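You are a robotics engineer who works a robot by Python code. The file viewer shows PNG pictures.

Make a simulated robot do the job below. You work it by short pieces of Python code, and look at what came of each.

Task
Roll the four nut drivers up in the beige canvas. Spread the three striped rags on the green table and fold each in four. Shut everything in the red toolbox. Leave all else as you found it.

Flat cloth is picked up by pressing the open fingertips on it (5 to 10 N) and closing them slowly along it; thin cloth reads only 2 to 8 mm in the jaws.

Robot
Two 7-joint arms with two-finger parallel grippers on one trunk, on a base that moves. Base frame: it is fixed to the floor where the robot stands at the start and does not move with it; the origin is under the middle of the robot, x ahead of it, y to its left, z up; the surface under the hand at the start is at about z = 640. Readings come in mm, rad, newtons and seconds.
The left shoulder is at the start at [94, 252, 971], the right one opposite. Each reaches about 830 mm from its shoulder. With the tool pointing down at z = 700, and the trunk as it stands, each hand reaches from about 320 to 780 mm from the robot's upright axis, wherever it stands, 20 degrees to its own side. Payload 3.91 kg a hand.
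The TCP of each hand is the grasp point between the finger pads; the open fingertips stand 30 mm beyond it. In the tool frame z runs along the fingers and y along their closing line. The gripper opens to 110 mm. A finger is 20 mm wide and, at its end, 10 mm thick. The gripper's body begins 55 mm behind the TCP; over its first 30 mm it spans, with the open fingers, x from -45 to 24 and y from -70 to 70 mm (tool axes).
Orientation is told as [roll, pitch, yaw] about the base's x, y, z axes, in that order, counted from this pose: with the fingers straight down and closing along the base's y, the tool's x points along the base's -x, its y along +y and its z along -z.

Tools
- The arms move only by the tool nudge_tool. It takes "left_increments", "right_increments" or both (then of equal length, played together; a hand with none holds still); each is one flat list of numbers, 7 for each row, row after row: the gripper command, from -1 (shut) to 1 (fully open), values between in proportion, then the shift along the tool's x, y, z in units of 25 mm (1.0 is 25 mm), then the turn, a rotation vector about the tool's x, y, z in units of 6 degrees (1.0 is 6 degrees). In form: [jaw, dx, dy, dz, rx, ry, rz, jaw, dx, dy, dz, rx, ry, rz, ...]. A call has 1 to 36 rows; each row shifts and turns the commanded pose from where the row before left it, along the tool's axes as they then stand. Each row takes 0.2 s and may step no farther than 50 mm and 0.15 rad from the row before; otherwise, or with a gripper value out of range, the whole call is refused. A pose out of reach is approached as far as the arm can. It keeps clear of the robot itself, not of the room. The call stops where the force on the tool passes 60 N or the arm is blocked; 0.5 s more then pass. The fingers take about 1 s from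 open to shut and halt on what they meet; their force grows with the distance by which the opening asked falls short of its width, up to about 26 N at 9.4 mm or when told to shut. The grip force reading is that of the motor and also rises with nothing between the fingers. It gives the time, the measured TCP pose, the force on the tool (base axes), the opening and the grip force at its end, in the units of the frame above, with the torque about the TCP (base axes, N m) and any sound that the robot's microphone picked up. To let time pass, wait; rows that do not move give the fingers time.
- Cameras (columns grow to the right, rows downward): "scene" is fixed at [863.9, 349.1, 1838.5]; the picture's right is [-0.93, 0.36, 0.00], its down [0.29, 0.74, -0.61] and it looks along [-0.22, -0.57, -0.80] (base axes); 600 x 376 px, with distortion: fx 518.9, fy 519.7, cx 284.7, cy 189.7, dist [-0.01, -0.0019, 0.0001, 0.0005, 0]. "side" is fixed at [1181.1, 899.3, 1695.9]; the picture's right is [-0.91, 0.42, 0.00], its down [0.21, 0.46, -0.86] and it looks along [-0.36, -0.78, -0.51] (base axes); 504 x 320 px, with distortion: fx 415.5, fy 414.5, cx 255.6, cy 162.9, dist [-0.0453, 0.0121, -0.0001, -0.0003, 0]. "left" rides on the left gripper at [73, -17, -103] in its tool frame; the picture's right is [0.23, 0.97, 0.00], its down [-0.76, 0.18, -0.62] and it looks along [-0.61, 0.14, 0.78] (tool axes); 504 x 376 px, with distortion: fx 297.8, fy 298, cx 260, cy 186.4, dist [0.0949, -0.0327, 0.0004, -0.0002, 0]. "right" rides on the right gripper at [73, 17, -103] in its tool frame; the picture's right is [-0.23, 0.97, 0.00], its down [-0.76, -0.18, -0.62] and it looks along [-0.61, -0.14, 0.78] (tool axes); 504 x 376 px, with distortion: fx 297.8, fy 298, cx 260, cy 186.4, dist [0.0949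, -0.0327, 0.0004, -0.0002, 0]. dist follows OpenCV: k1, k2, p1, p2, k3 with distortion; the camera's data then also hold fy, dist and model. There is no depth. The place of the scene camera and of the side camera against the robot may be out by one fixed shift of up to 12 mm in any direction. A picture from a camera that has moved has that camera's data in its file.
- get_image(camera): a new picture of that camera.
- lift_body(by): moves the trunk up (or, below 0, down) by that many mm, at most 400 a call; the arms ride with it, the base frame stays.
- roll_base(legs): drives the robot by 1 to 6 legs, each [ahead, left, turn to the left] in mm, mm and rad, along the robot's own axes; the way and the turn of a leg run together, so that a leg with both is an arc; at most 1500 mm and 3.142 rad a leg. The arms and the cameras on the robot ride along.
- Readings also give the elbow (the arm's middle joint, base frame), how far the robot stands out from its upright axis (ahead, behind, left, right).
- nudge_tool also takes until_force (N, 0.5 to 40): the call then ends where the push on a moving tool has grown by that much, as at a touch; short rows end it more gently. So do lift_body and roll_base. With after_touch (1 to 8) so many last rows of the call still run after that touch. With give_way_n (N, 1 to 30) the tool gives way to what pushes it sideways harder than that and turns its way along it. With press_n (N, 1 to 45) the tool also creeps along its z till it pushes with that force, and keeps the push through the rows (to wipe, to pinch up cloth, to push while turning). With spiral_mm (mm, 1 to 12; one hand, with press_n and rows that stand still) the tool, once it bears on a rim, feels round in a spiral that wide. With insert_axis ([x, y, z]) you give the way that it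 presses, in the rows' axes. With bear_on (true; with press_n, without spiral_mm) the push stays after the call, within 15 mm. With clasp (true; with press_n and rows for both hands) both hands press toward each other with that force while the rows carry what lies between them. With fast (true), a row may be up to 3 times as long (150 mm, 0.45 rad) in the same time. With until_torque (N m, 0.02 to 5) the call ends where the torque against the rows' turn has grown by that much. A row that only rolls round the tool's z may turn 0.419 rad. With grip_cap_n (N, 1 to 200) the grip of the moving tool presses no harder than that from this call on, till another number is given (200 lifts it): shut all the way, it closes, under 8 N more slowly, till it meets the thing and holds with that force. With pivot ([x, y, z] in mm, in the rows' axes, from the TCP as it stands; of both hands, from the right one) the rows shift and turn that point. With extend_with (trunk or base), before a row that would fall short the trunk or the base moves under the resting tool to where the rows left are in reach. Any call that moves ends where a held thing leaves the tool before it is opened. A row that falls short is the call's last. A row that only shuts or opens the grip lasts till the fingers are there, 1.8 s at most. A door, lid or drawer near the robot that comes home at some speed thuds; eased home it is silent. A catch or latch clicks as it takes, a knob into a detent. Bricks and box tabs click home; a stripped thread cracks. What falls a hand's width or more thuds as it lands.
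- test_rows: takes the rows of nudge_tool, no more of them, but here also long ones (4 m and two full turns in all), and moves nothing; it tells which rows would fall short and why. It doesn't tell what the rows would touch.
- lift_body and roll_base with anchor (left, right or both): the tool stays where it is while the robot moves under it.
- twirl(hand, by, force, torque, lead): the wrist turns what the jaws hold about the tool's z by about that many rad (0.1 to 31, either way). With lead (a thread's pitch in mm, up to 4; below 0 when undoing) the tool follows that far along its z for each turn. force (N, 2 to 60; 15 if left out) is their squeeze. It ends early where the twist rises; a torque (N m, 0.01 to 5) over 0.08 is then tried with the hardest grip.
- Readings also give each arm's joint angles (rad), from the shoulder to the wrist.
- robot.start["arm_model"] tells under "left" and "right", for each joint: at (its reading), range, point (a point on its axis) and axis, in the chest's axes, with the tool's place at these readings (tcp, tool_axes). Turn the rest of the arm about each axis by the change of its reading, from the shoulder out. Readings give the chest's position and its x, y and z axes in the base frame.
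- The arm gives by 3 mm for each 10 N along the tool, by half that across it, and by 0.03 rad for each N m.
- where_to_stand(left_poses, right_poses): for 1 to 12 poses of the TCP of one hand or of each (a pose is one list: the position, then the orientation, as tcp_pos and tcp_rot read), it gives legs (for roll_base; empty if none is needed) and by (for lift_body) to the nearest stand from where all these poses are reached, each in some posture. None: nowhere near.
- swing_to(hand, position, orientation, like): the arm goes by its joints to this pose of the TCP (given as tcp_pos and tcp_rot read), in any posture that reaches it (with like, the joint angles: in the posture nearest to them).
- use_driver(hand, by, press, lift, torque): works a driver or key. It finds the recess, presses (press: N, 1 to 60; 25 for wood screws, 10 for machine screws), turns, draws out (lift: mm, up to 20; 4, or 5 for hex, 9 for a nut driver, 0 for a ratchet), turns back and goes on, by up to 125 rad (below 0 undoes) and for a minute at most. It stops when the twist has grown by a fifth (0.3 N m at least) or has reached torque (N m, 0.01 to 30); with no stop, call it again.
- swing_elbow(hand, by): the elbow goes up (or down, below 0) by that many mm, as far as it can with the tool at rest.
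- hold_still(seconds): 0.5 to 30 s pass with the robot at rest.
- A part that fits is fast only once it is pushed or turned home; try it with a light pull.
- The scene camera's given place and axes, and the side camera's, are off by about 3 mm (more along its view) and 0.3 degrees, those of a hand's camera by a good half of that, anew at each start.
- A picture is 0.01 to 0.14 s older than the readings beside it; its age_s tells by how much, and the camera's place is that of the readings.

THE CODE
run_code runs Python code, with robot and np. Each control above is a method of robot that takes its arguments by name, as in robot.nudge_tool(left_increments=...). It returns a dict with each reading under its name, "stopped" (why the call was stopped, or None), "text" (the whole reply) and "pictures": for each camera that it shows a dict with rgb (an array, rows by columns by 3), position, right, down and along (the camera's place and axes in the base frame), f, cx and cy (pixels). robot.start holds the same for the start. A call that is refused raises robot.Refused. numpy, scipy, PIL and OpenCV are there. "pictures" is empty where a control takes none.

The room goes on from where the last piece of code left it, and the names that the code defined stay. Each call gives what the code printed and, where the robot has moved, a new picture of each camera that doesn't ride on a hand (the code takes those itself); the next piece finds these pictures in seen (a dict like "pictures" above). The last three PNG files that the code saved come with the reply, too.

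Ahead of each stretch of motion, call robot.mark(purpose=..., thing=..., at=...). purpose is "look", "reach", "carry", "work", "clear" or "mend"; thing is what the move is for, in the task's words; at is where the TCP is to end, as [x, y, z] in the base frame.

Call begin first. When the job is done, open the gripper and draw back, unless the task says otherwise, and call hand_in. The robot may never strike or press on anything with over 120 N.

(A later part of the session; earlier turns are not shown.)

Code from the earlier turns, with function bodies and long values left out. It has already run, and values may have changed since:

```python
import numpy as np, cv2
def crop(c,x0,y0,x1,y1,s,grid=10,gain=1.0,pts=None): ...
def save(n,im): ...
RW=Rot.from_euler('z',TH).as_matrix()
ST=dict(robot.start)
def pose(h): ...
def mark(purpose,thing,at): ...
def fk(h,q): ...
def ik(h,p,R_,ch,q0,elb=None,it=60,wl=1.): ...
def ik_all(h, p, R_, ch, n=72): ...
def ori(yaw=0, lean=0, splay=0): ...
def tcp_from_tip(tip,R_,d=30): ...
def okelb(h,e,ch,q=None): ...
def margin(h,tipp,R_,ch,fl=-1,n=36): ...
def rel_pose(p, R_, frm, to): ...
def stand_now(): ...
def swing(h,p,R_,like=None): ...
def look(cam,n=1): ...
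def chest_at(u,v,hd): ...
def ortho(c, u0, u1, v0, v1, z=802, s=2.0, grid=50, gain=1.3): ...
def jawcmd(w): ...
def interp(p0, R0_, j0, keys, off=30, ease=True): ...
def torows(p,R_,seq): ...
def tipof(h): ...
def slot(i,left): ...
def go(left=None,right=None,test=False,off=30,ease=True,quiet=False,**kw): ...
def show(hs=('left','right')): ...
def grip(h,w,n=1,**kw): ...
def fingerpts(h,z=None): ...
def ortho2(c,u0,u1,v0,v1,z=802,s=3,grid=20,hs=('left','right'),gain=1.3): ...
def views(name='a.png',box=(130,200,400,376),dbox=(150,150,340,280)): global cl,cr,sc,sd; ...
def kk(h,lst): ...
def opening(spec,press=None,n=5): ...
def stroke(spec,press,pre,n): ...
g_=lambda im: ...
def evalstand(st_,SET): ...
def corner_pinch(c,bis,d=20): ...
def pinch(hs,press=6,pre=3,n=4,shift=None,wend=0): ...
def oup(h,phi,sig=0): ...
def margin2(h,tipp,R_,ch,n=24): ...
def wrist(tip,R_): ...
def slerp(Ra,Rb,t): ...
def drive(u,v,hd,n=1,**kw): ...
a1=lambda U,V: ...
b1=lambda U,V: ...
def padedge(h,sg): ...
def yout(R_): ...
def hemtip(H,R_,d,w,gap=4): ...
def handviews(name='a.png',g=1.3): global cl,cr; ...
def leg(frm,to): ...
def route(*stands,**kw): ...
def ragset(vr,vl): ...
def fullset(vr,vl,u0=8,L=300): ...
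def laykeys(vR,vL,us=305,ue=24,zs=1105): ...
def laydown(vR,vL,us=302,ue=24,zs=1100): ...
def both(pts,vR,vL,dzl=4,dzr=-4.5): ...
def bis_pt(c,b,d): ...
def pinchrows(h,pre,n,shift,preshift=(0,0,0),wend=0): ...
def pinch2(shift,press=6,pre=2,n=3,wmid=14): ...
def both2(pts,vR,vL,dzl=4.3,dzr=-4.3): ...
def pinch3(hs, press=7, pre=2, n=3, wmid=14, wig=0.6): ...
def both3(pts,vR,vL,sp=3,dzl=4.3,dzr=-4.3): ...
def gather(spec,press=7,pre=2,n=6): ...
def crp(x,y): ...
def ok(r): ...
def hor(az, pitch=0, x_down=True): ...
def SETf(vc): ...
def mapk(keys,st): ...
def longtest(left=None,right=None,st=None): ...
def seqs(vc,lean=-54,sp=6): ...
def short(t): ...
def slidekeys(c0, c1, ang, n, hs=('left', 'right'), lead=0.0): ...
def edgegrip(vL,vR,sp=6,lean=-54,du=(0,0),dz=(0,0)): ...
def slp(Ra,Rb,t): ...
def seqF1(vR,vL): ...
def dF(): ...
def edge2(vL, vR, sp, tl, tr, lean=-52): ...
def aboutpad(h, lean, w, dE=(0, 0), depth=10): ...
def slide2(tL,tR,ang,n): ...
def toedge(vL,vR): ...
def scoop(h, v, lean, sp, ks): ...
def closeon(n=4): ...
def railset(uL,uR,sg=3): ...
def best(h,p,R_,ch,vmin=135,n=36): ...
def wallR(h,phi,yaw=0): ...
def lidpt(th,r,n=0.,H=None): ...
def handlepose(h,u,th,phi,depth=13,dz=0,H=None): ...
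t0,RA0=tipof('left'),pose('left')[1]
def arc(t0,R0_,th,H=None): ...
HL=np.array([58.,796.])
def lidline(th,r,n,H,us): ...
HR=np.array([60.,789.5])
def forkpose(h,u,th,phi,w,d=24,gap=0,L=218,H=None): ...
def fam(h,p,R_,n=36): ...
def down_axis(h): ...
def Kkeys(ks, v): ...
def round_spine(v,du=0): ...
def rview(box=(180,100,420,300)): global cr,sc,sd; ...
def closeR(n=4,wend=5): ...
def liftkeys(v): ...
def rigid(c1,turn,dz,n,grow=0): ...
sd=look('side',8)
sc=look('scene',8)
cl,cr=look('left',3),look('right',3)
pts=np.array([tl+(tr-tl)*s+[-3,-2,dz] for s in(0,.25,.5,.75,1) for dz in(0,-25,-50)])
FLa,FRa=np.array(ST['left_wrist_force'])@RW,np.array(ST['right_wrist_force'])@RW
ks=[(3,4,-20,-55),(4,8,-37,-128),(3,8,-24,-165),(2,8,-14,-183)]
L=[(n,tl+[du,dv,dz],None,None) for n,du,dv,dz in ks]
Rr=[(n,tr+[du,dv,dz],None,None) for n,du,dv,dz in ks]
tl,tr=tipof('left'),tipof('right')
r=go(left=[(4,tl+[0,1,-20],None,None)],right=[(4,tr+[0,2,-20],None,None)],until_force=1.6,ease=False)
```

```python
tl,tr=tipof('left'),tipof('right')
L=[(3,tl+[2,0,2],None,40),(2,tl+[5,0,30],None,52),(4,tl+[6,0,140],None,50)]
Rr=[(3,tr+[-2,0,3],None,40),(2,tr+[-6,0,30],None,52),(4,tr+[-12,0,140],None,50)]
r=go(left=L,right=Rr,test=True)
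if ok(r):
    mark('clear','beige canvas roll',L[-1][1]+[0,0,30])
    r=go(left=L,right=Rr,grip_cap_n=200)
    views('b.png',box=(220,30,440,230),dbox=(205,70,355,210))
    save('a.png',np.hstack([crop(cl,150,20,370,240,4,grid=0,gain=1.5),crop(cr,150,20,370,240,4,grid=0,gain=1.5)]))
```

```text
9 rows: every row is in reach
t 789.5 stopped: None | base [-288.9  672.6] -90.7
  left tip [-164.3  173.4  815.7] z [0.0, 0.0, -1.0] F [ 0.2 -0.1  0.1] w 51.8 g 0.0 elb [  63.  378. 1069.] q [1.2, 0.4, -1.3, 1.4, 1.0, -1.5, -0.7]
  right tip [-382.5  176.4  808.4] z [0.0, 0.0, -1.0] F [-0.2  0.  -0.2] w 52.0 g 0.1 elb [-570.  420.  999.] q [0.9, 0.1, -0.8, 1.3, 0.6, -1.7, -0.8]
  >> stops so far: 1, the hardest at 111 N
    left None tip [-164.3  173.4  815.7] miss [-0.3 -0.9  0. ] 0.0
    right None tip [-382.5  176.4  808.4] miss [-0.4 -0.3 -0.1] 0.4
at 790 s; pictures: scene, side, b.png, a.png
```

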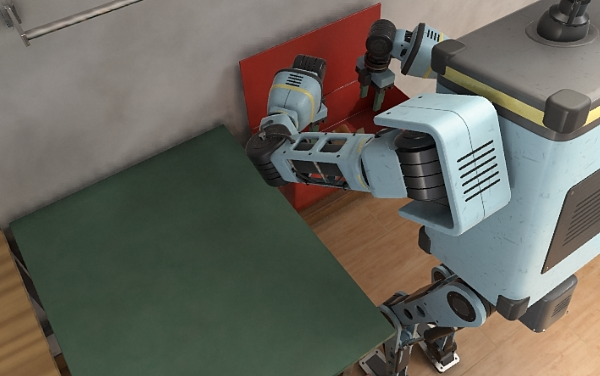

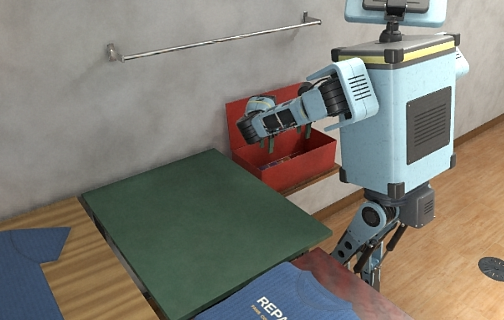

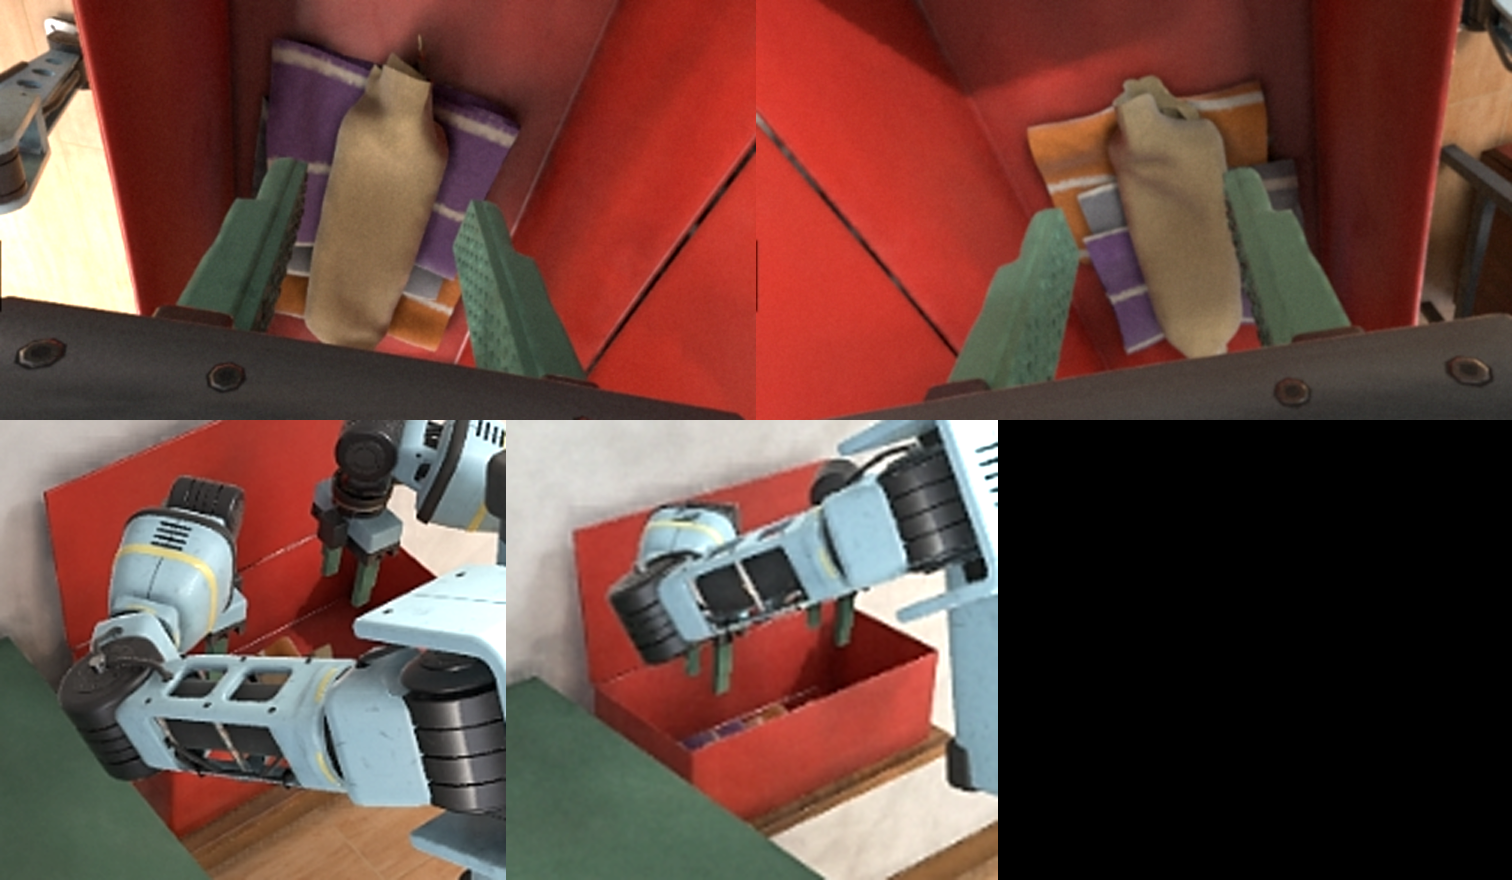

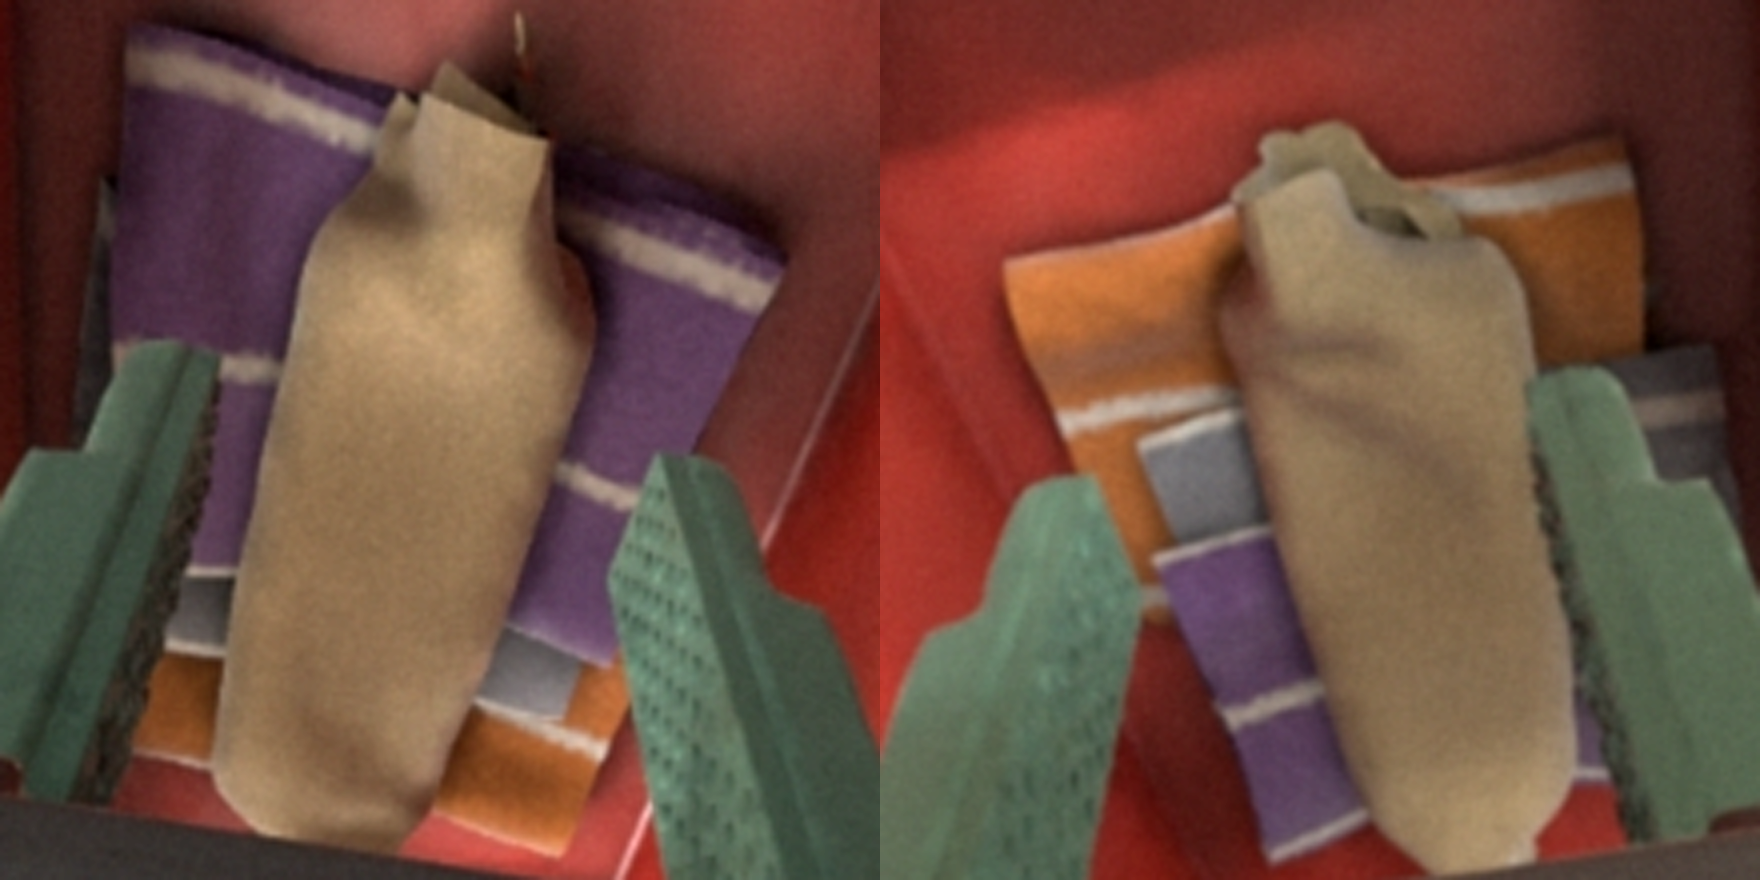

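```python
UF=-455
pf,Rf=forkpose('right',UF,97.6,52,27,25)
pre=pf-42*Rf[:,2]
wait=np.array([-250,285,965.]); Rw=wallR('left',88)
seqR=[(1,(-420,160,900),slp(pose('right')[1],Rf,.4),30),(1,pre,Rf,27),(1,pf,Rf,27)]+[(1,*forkpose('right',UF,th,phi,27,26),27) for th,phi in((86,46),(70,42),(50,36),(30,28))]
pe,Re=forkpose('right',UF,30,28,30,26,4)
seqR+=[(1,pe-45*Re[:,2]+[-10,0,0],Re,34),(1,pe-70*Re[:,2]+[-70,0,0],Re,40)]
hp,hR=arc(t0,RA0,29.5,HL)
seqL=[(1,(-200,230,900),slp(pose('left')[1],Rw,.5),40)]+[(1,wait,Rw,30)]*6+[(1,hp,hR,28),(1,t0,RA0,0)]
print(longtest(left=seqL,right=seqR)); print(pf,pre,hp)
```

```text
every row is in reach
[-455.    23.8  989.1] [-455.    49.7 1022.2] [-279.5  183.7  897.8]
at 790 s; pictures: scene, side
```

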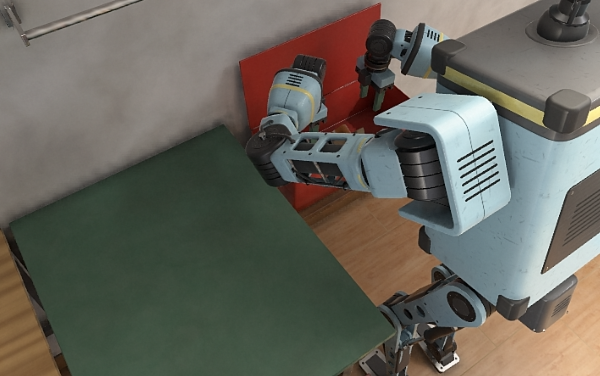

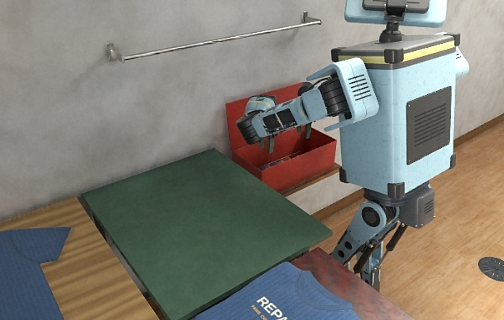

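```python
Rr0,Rl0=pose('right')[1],pose('left')[1]
Rr=[(4,(-412,150,915),slp(Rr0,Rf,.45),38),(4,(-448,78,1012),slp(Rr0,Rf,.92),29),(2,pre,Rf,27)]
L=[(4,(-190,215,895),slp(Rl0,Rw,.5),42),(4,(-240,275,955),Rw,32),(2,wait,Rw,30)]
r=go(left=L,right=Rr,test=True)
if ok(r):
    mark('reach','red toolbox lid',pre-30*Rf[:,2])
    r=go(left=L,right=Rr)
    cr=look('right',4)
    pts=np.array(lidline(98.6,218,5,HR,range(-505,-300,25))+lidline(98.6,218,0,HR,range(-505,-300,25))+[(u,60,789.5) for u in range(-505,-200,50)])
    save('a.png',crop(cr,180,0,480,250,4,grid=10,gain=1.1,pts=np.vstack([pts,fingerpts('right')])))
```

```text
10 rows: every row is in reach
t 792.0 stopped: None | base [-288.9  672.6] -90.7
  left tip [-249.4  284.8  965.3] z [0.0, -0.03, -1.0] F [ 0.1 -0.1  0.2] w 31.8 g 0.0 elb [  51.  342. 1136.] q [1.4, 0.4, -1.4, 1.9, 1.3, -1.8, -0.1]
  right tip [-455.4   48.6 1021.8] z [0.0, -0.61, -0.79] F [0.4 0.2 0.3] w 28.0 g 0.0 elb [-640.  388. 1056.] q [1.1, 0.3, -0.7, 1.7, 0.4, -1.6, -0.9]
  >> stops so far: 1, the hardest at 111 N
    left None tip [-249.4  284.8  965.3] miss [ 0.5 -0.3  0.3] 0.3
    right None tip [-455.4   48.6 1021.8] miss [-0.4 -1.2 -0.4] 0.2
at 792 s; pictures: scene, side, a.png
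```

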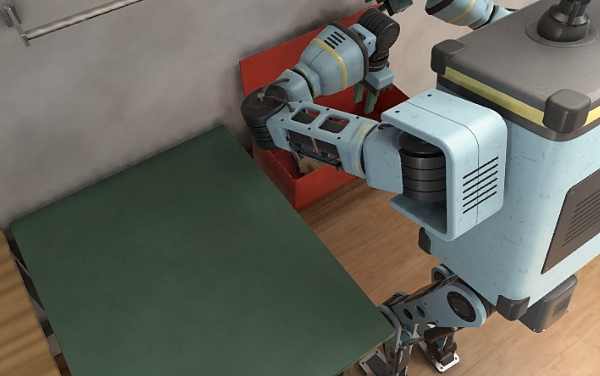

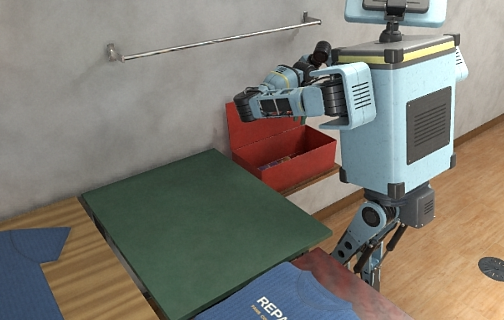

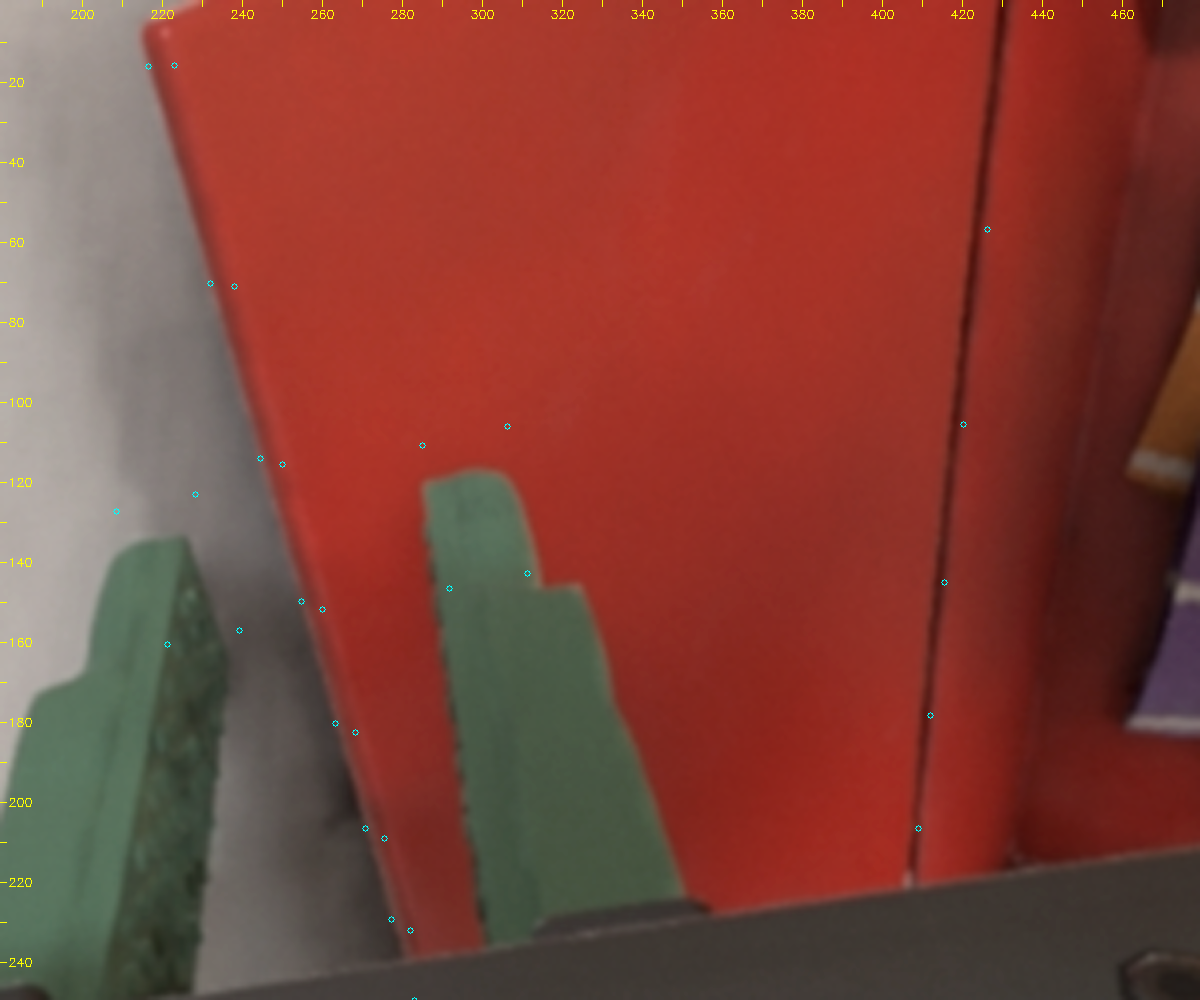

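```python
pf,Rf=forkpose('right',UF,98,52,27,26)
r=go(right=[(2,pf-12*Rf[:,2],Rf,27)],ease=False)
r=go(right=[(2,pf,Rf,27)],ease=False,until_force=3)
mark('work','red toolbox lid',(-455,110,1005))
r=go(right=[(2,*forkpose('right',UF,94,51,24,27),24),(3,*forkpose('right',UF,84,46,24,27),24),(2,*forkpose('right',UF,76,43,24,26),24)])
rview((220,0,430,190))
```

```text
t 792.9 stopped: None | base [-288.9  672.6] -90.7
  right tip [-454.8   30.1  997.5] z [0.0, -0.61, -0.79] F [0.6 0.5 0.5] w 28.0 g 0.2 elb [-634.  388. 1053.] q [1.1, 0.3, -0.7, 1.6, 0.4, -1.5, -0.9]
  >> stops so far: 1, the hardest at 111 N
    right None tip [-454.8   30.1  997.5] miss [ 0.1 -0.   0.2] 0.2
t 793.7 stopped: None | base [-288.9  672.6] -90.7
  right tip [-454.9   23.3  987.1] z [-0.0, -0.61, -0.79] F [-0.  -0.1 -0.1] w 28.0 g 0.1 elb [-630.  388. 1052.] q [1.1, 0.3, -0.7, 1.5, 0.4, -1.5, -0.9]
  >> stops so far: 1, the hardest at 111 N
    right None tip [-454.9   23.3  987.1] miss [ 0.1  0.6 -0.8] 0.1
t 796.3 stopped: None | base [-288.9  672.6] -90.7
  right tip [-455.5   97.6  985.3] z [0.01, -0.73, -0.68] F [0.6 1.1 0. ] w 24.2 g 0.0 elb [-673.  442. 1012.] q [0.9, 0.4, -0.8, 1.9, 0.2, -1.5, -0.8]
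  >> stops so far: 1, the hardest at 111 N
    right None tip [-455.5   97.6  985.3] miss [-0.7 -0.6  0.7] 0.4
at 796 s; pictures: scene, side, a.png
```

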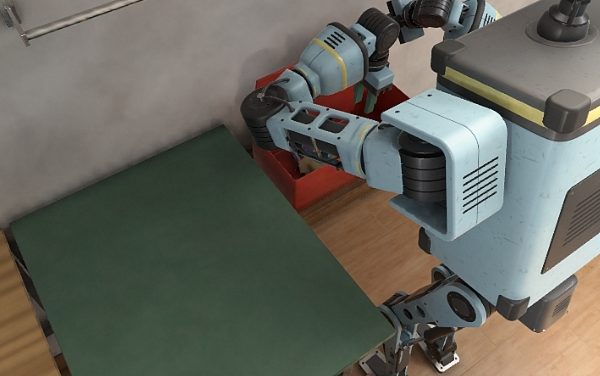

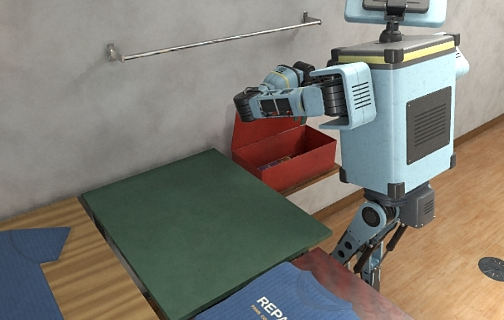

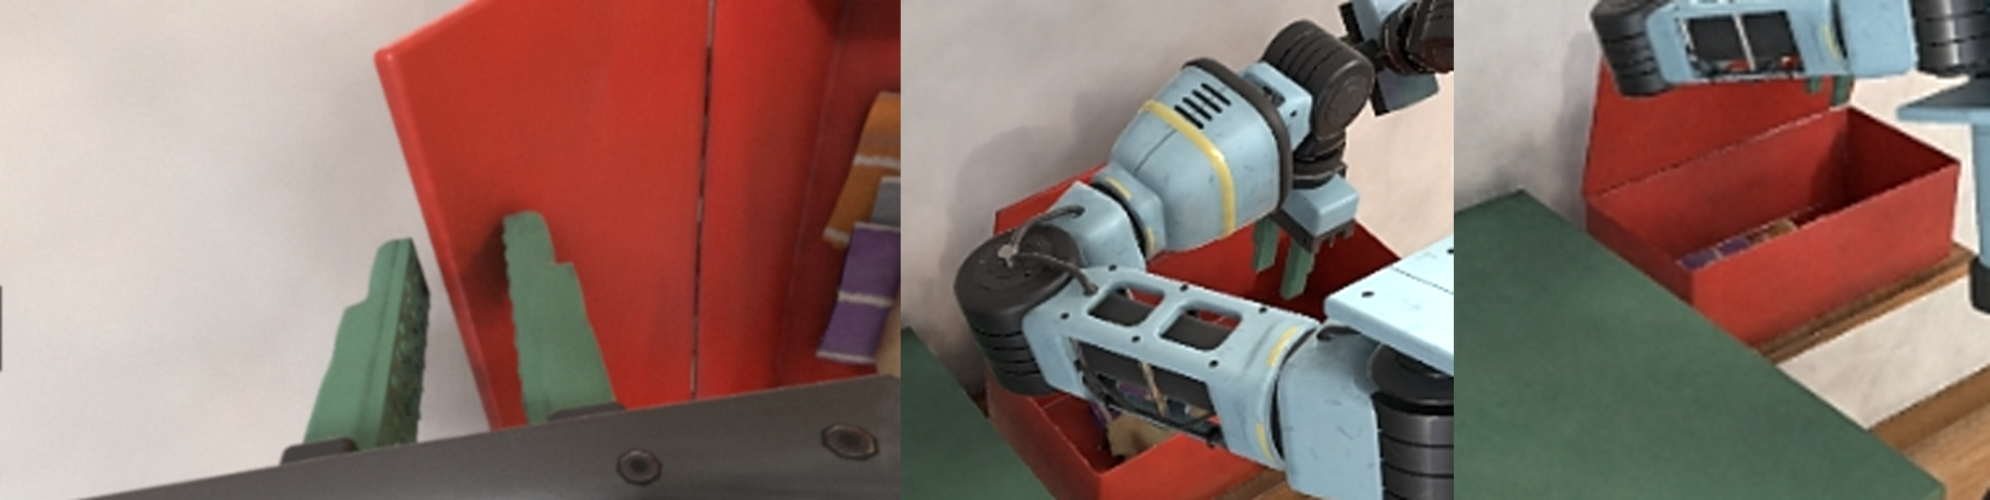

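```python
hp,hR=arc(t0,RA0,30,HL)
Rr=[(3,*forkpose('right',UF,62,39,25,26),25),(3,*forkpose('right',UF,46,34,26,26),26),(3,*forkpose('right',UF,33,29,28,26),28),(3,*forkpose('right',UF,30,28,28,26),28)]
L=[(3,None,None,30),(3,None,None,30),(3,(-266,245,975),slp(Rw,hR,.5),30),(3,hp-52*hR[:,2],hR,28)]
r=go(left=L,right=Rr,test=True)
if ok(r):
    mark('work','red toolbox lid',Rr[-1][1]-30*Rr[-1][2][:,2])
    r=go(left=L,right=Rr)
    cl,cr=look('left',4),look('right',2)
    HLm=np.array([58.,799.])
    pts=np.array(lidline(30,167,34.5,HLm,range(-340,-215,20))+lidline(30,167,3.5,HLm,(-346,-228))+lidline(30,217,3.5,HLm,range(-400,-215,30)))
    save('a.png',np.hstack([crop(cl,140,0,380,240,4,grid=10,gain=1.2,pts=pts),crop(cr,160,0,400,240,4,grid=10,gain=1.1)]))
```

```text
12 rows: every row is in reach
t 799.2 stopped: None | base [-288.9  672.6] -90.7
  left tip [-279.9  183.2  951.9] z [-0.0, -0.0, -1.0] F [0.  0.  0.1] w 28.8 g 0.0 elb [  -7.  327. 1147.] q [1.5, 0.2, -1.3, 1.4, 1.2, -1.7, -0.4]
  right tip [-455.4  219.5  896.8] z [0.0, -0.88, -0.47] F [ 0.6  1.7 -1.6] w 27.5 g 1.2 elb [-716.  574.  963.] q [0.4, 0.6, -0.9, 2.2, -0.4, -1.2, -0.4]
  >> stops so far: 1, the hardest at 111 N
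    left None tip [-279.9  183.2  951.9] miss [-0.3  0.5  1. ] 0.4
    right None tip [-455.4  219.5  896.8] miss [-0.4 -0.2 -1. ] 0.2
at 799 s; pictures: scene, side, a.png
```

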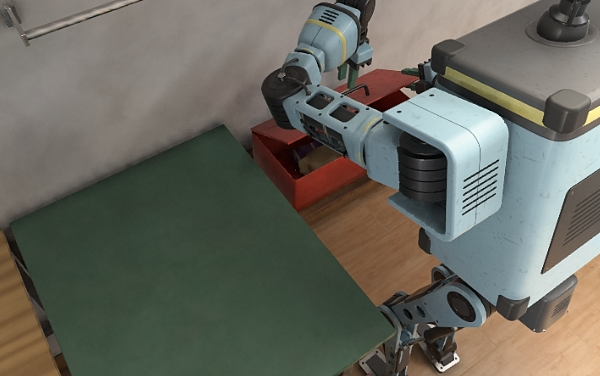

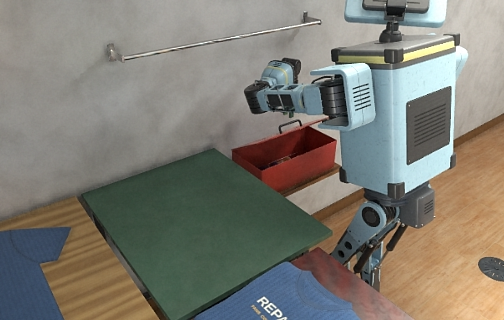

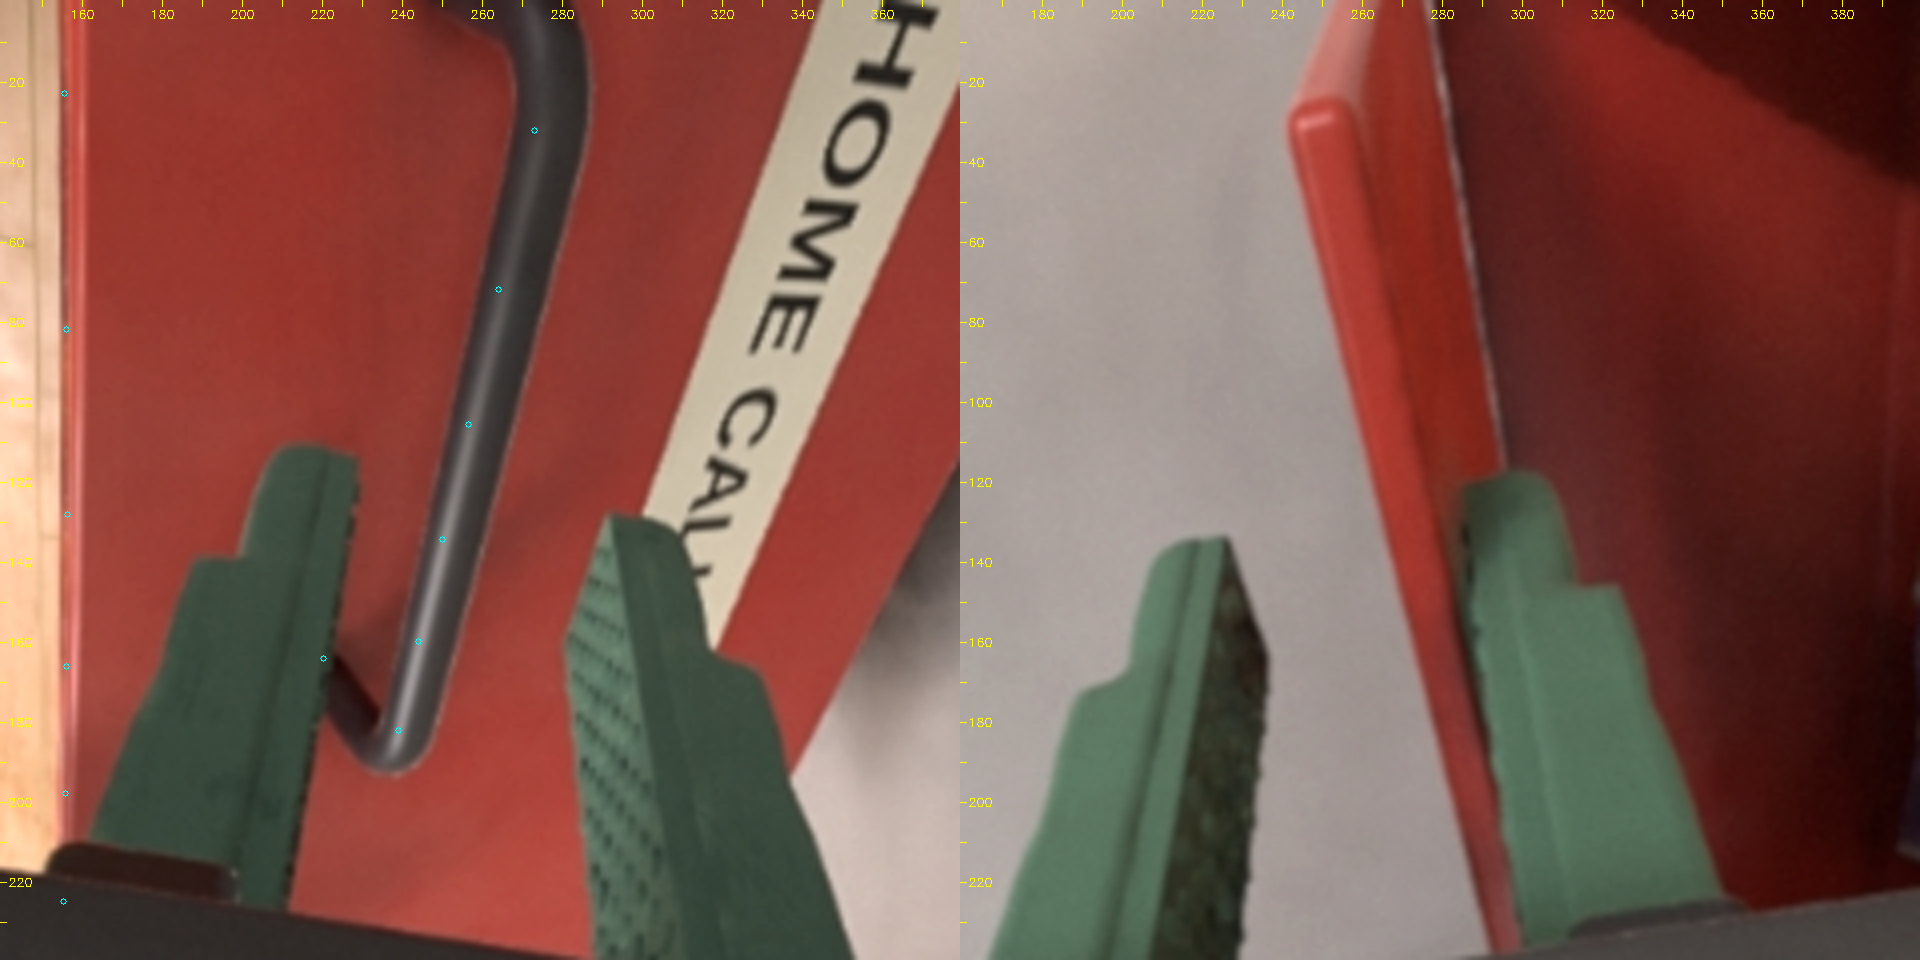

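```python
hp2=hp+[0,.5,0]
mark('reach','red toolbox lid',hp2-30*hR[:,2])
Fa=np.array(ST['left_wrist_force'])@RW
r=go(left=[(3,hp2,hR,26),(3,None,None,0)])
print(np.array(ST['left_wrist_force'])@RW-Fa)
if 7<ST['left_grip_width']<13:
    pe,Re=forkpose('right',UF,30,28,32,26,5)
    Rr=[(1,pe,Re,32),(2,pe-44*Re[:,2]+[-10,0,0],Re,36),(4,pe-72*Re[:,2]+[-85,0,0],Re,60)]
    r=go(right=Rr,test=True)
    if ok(r):
        mark('clear','red toolbox lid',Rr[-1][1]-30*Re[:,2])
        r=go(right=Rr)
        print(np.array(ST['left_wrist_force'])@RW-Fa)
views('b.png',box=(220,30,440,230),dbox=(205,70,355,210))
```

```text
t 801.5 stopped: None | base [-288.9  672.6] -90.7
  left tip [-279.7  182.2  897.7] z [-0.0, -0.01, -1.0] F [ 0.6 -3.7  0.1] w 9.8 g 25.8 elb [ -10.  335. 1121.] q [1.4, 0.2, -1.4, 1.4, 1.2, -1.6, -0.4]
  >> stops so far: 1, the hardest at 111 N
    left None tip [-279.7  182.2  897.7] miss [-0.1 -0.9 -1.2] 0.3
[ 0.6 -3.7  0. ]
7 rows: every row is in reach
t 804.0 stopped: None | base [-288.9  672.6] -90.7
  right tip [-539.6  286.   929.9] z [-0.01, -0.88, -0.47] F [0.7 0.4 0.2] w 59.8 g 0.1 elb [-807.  634. 1032.] q [0.2, 1.0, -0.8, 2.5, -0.4, -1.2, -0.3]
  >> stops so far: 1, the hardest at 111 N
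    right None tip [-539.6  286.   929.9] miss [0.6 1.2 0.7] 0.4
[ 0.8 -0.4  0. ]
at 804 s; pictures: scene, side, b.png
```

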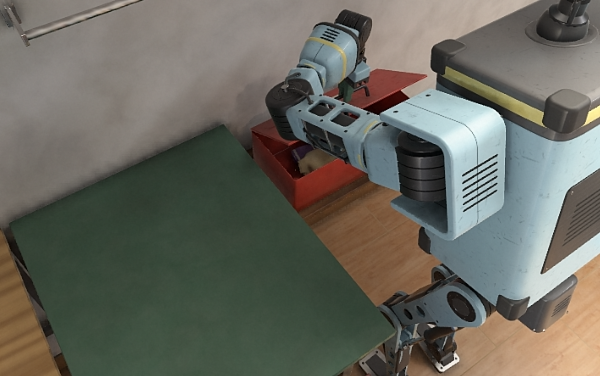

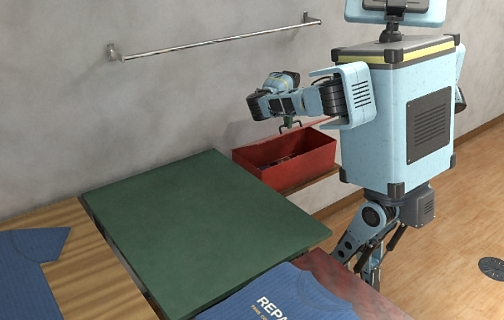

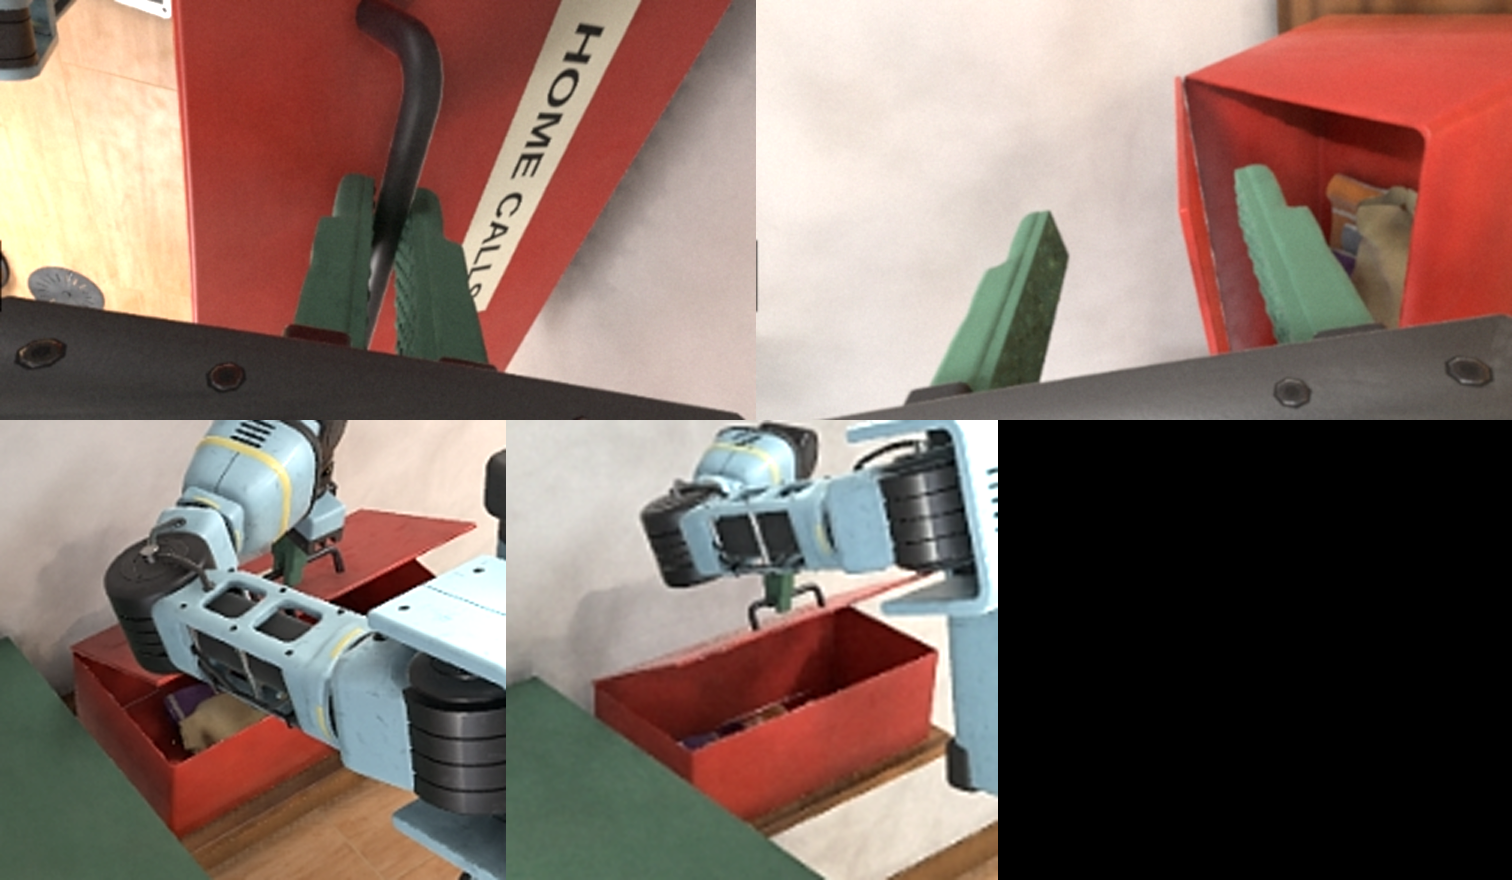

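```python
t1,RA1=tipof('left'),pose('left')[1]
L=[(1,*arc(t1,RA1,-th,HL),None) for th in(2,6,10.5,15,19,22.5,25,26.5)]
mark('work','red toolbox lid',(-279,232,848))
r=go(left=L,ease=False)
print(np.array(ST['left_wrist_force'])@RW-Fa)
L=[(1,*arc(t1,RA1,-th,HL),None) for th in(28,29.5,31)]
r=go(left=L,ease=False,until_force=4)
print(np.array(ST['left_wrist_force'])@RW-Fa)
views('b.png',box=(220,30,440,230),dbox=(205,70,355,210))
```

```text
t 806.1 stopped: None | base [-288.9  672.6] -90.7
  left tip [-279.9  214.5  831. ] z [-0.0, -0.45, -0.89] F [-0.7 -1.4  0. ] w 9.8 g 25.9 elb [  21.  361. 1077.] q [1.3, 0.3, -1.6, 1.7, 0.6, -1.4, -0.0]
  >> stops so far: 1, the hardest at 111 N
    left None tip [-279.9  214.5  831. ] miss [-0.2 -0.9  1. ] 0.2
[-0.7 -1.4 -0.1]
t 807.1 stopped: None | base [-288.9  672.6] -90.7
  left tip [-280.1  216.7  819.7] z [-0.0, -0.51, -0.86] F [-2.1 -3.7  0. ] w 9.8 g 26.1 elb [  21.  367. 1068.] q [1.2, 0.3, -1.7, 1.7, 0.5, -1.4, 0.0]
  >> heard: thud | stops so far: 1, the hardest at 111 N
    left None tip [-280.1  216.7  819.7] miss [-0.4 -0.9  2.2] 0.2
[-2.1 -3.7 -0.1]
at 807 s; pictures: scene, side, b.png
```

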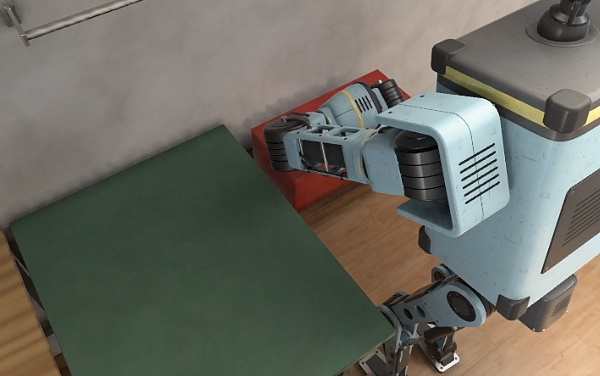

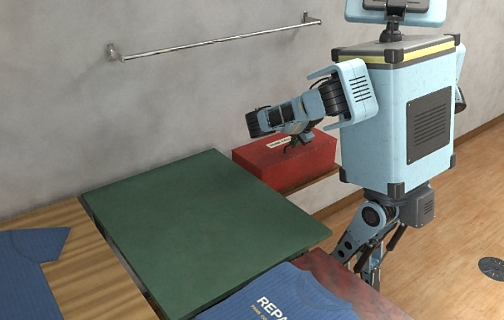

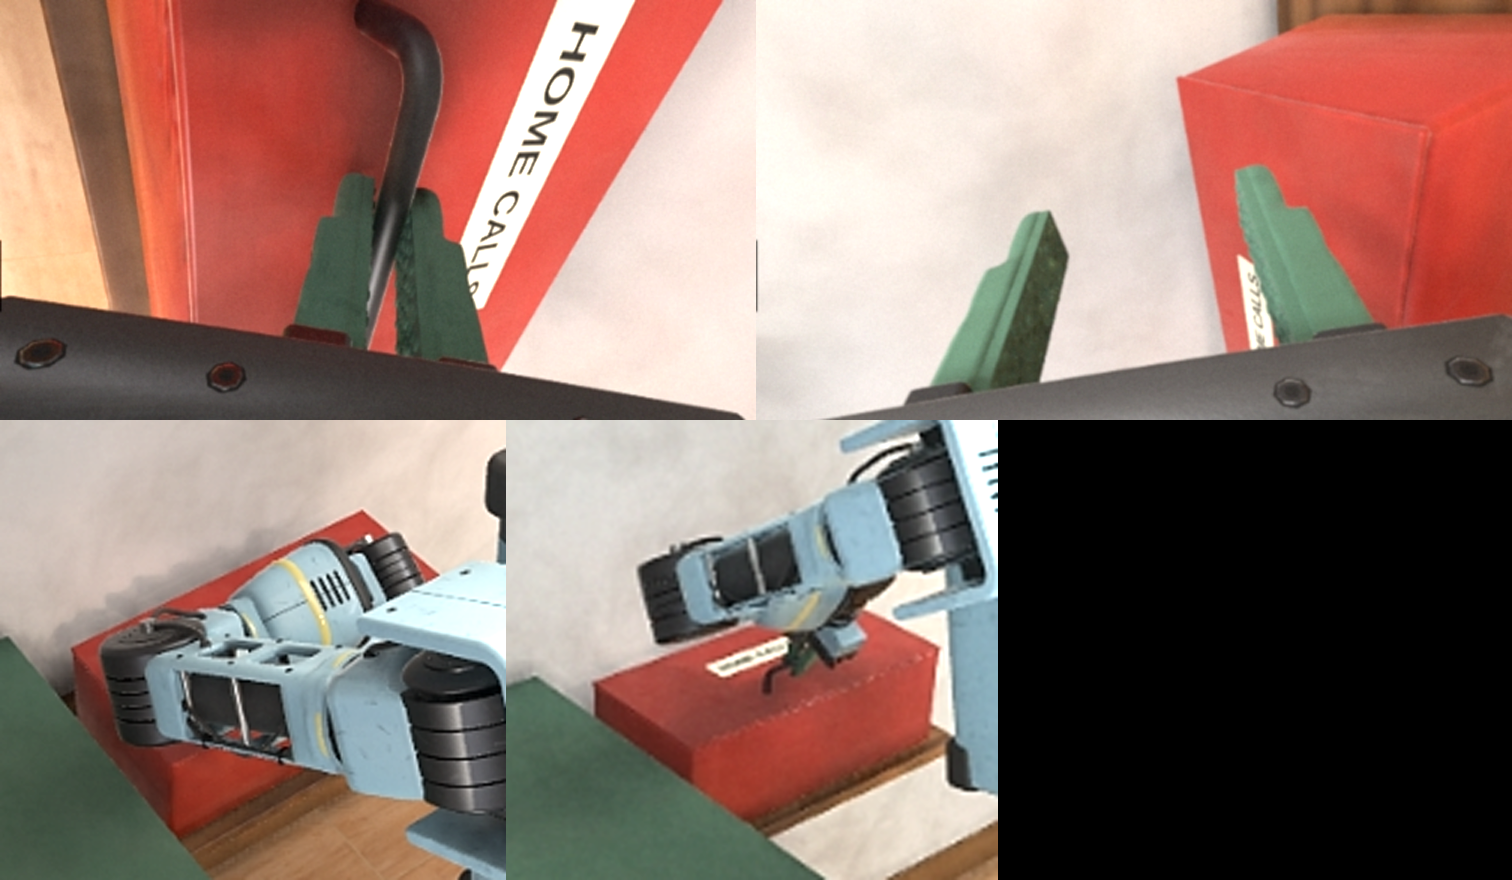

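```python
t,R_=tipof('left'),pose('left')[1]
L=[(2,t+[0,1,1],None,27),(2,t-38*R_[:,2]+[0,1,0],None,34),(5,(-215,315,955),wallR('left',68),90)]
r=go(left=L,test=True)
if ok(r):
    mark('clear','red toolbox lid',(-215,326,983))
    r=go(left=L)
sc,sd=look('scene',4),look('side',4)
views('b.png',box=(220,30,440,230),dbox=(205,70,355,210))
box=[(u,v,z) for u in(-508,-56) for v in(59,275) for z in(650,798)]+[(-343,225,828),(-224,225,828)]
save('a.png',np.hstack([crop(sd,215,105,350,215,7,grid=0,gain=1.3,pts=box),crop(sc,235,55,435,209,5,grid=0,gain=1.3,pts=box)]))
s0=robot.start['pictures']
save('c.png',np.vstack([np.hstack([cv2.resize(np.asarray(s0['side']['rgb']),None,fx=1.9,fy=1.9),cv2.resize(np.asarray(sd['rgb']),None,fx=1.9,fy=1.9)]),np.hstack([cv2.resize(np.asarray(s0['scene']['rgb']),(958,600)),cv2.resize(np.asarray(sc['rgb']),(958,600))])]).astype(np.uint8))
```

```text
9 rows: every row is in reach
t 809.9 stopped: None | base [-288.9  672.6] -90.7
  left tip [-214.3  316.6  953.3] z [0.0, -0.38, -0.93] F [-0.1  0.2  0.1] w 90.2 g 0.0 elb [  89.  362. 1123.] q [1.4, 0.5, -1.5, 2.3, 0.8, -1.8, 0.1]
  >> stops so far: 1, the hardest at 111 N
    left None tip [-214.3  316.6  953.3] miss [ 0.6  1.7 -1.7] 0.4
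at 810 s; pictures: scene, side, b.png, a.png, c.png
```

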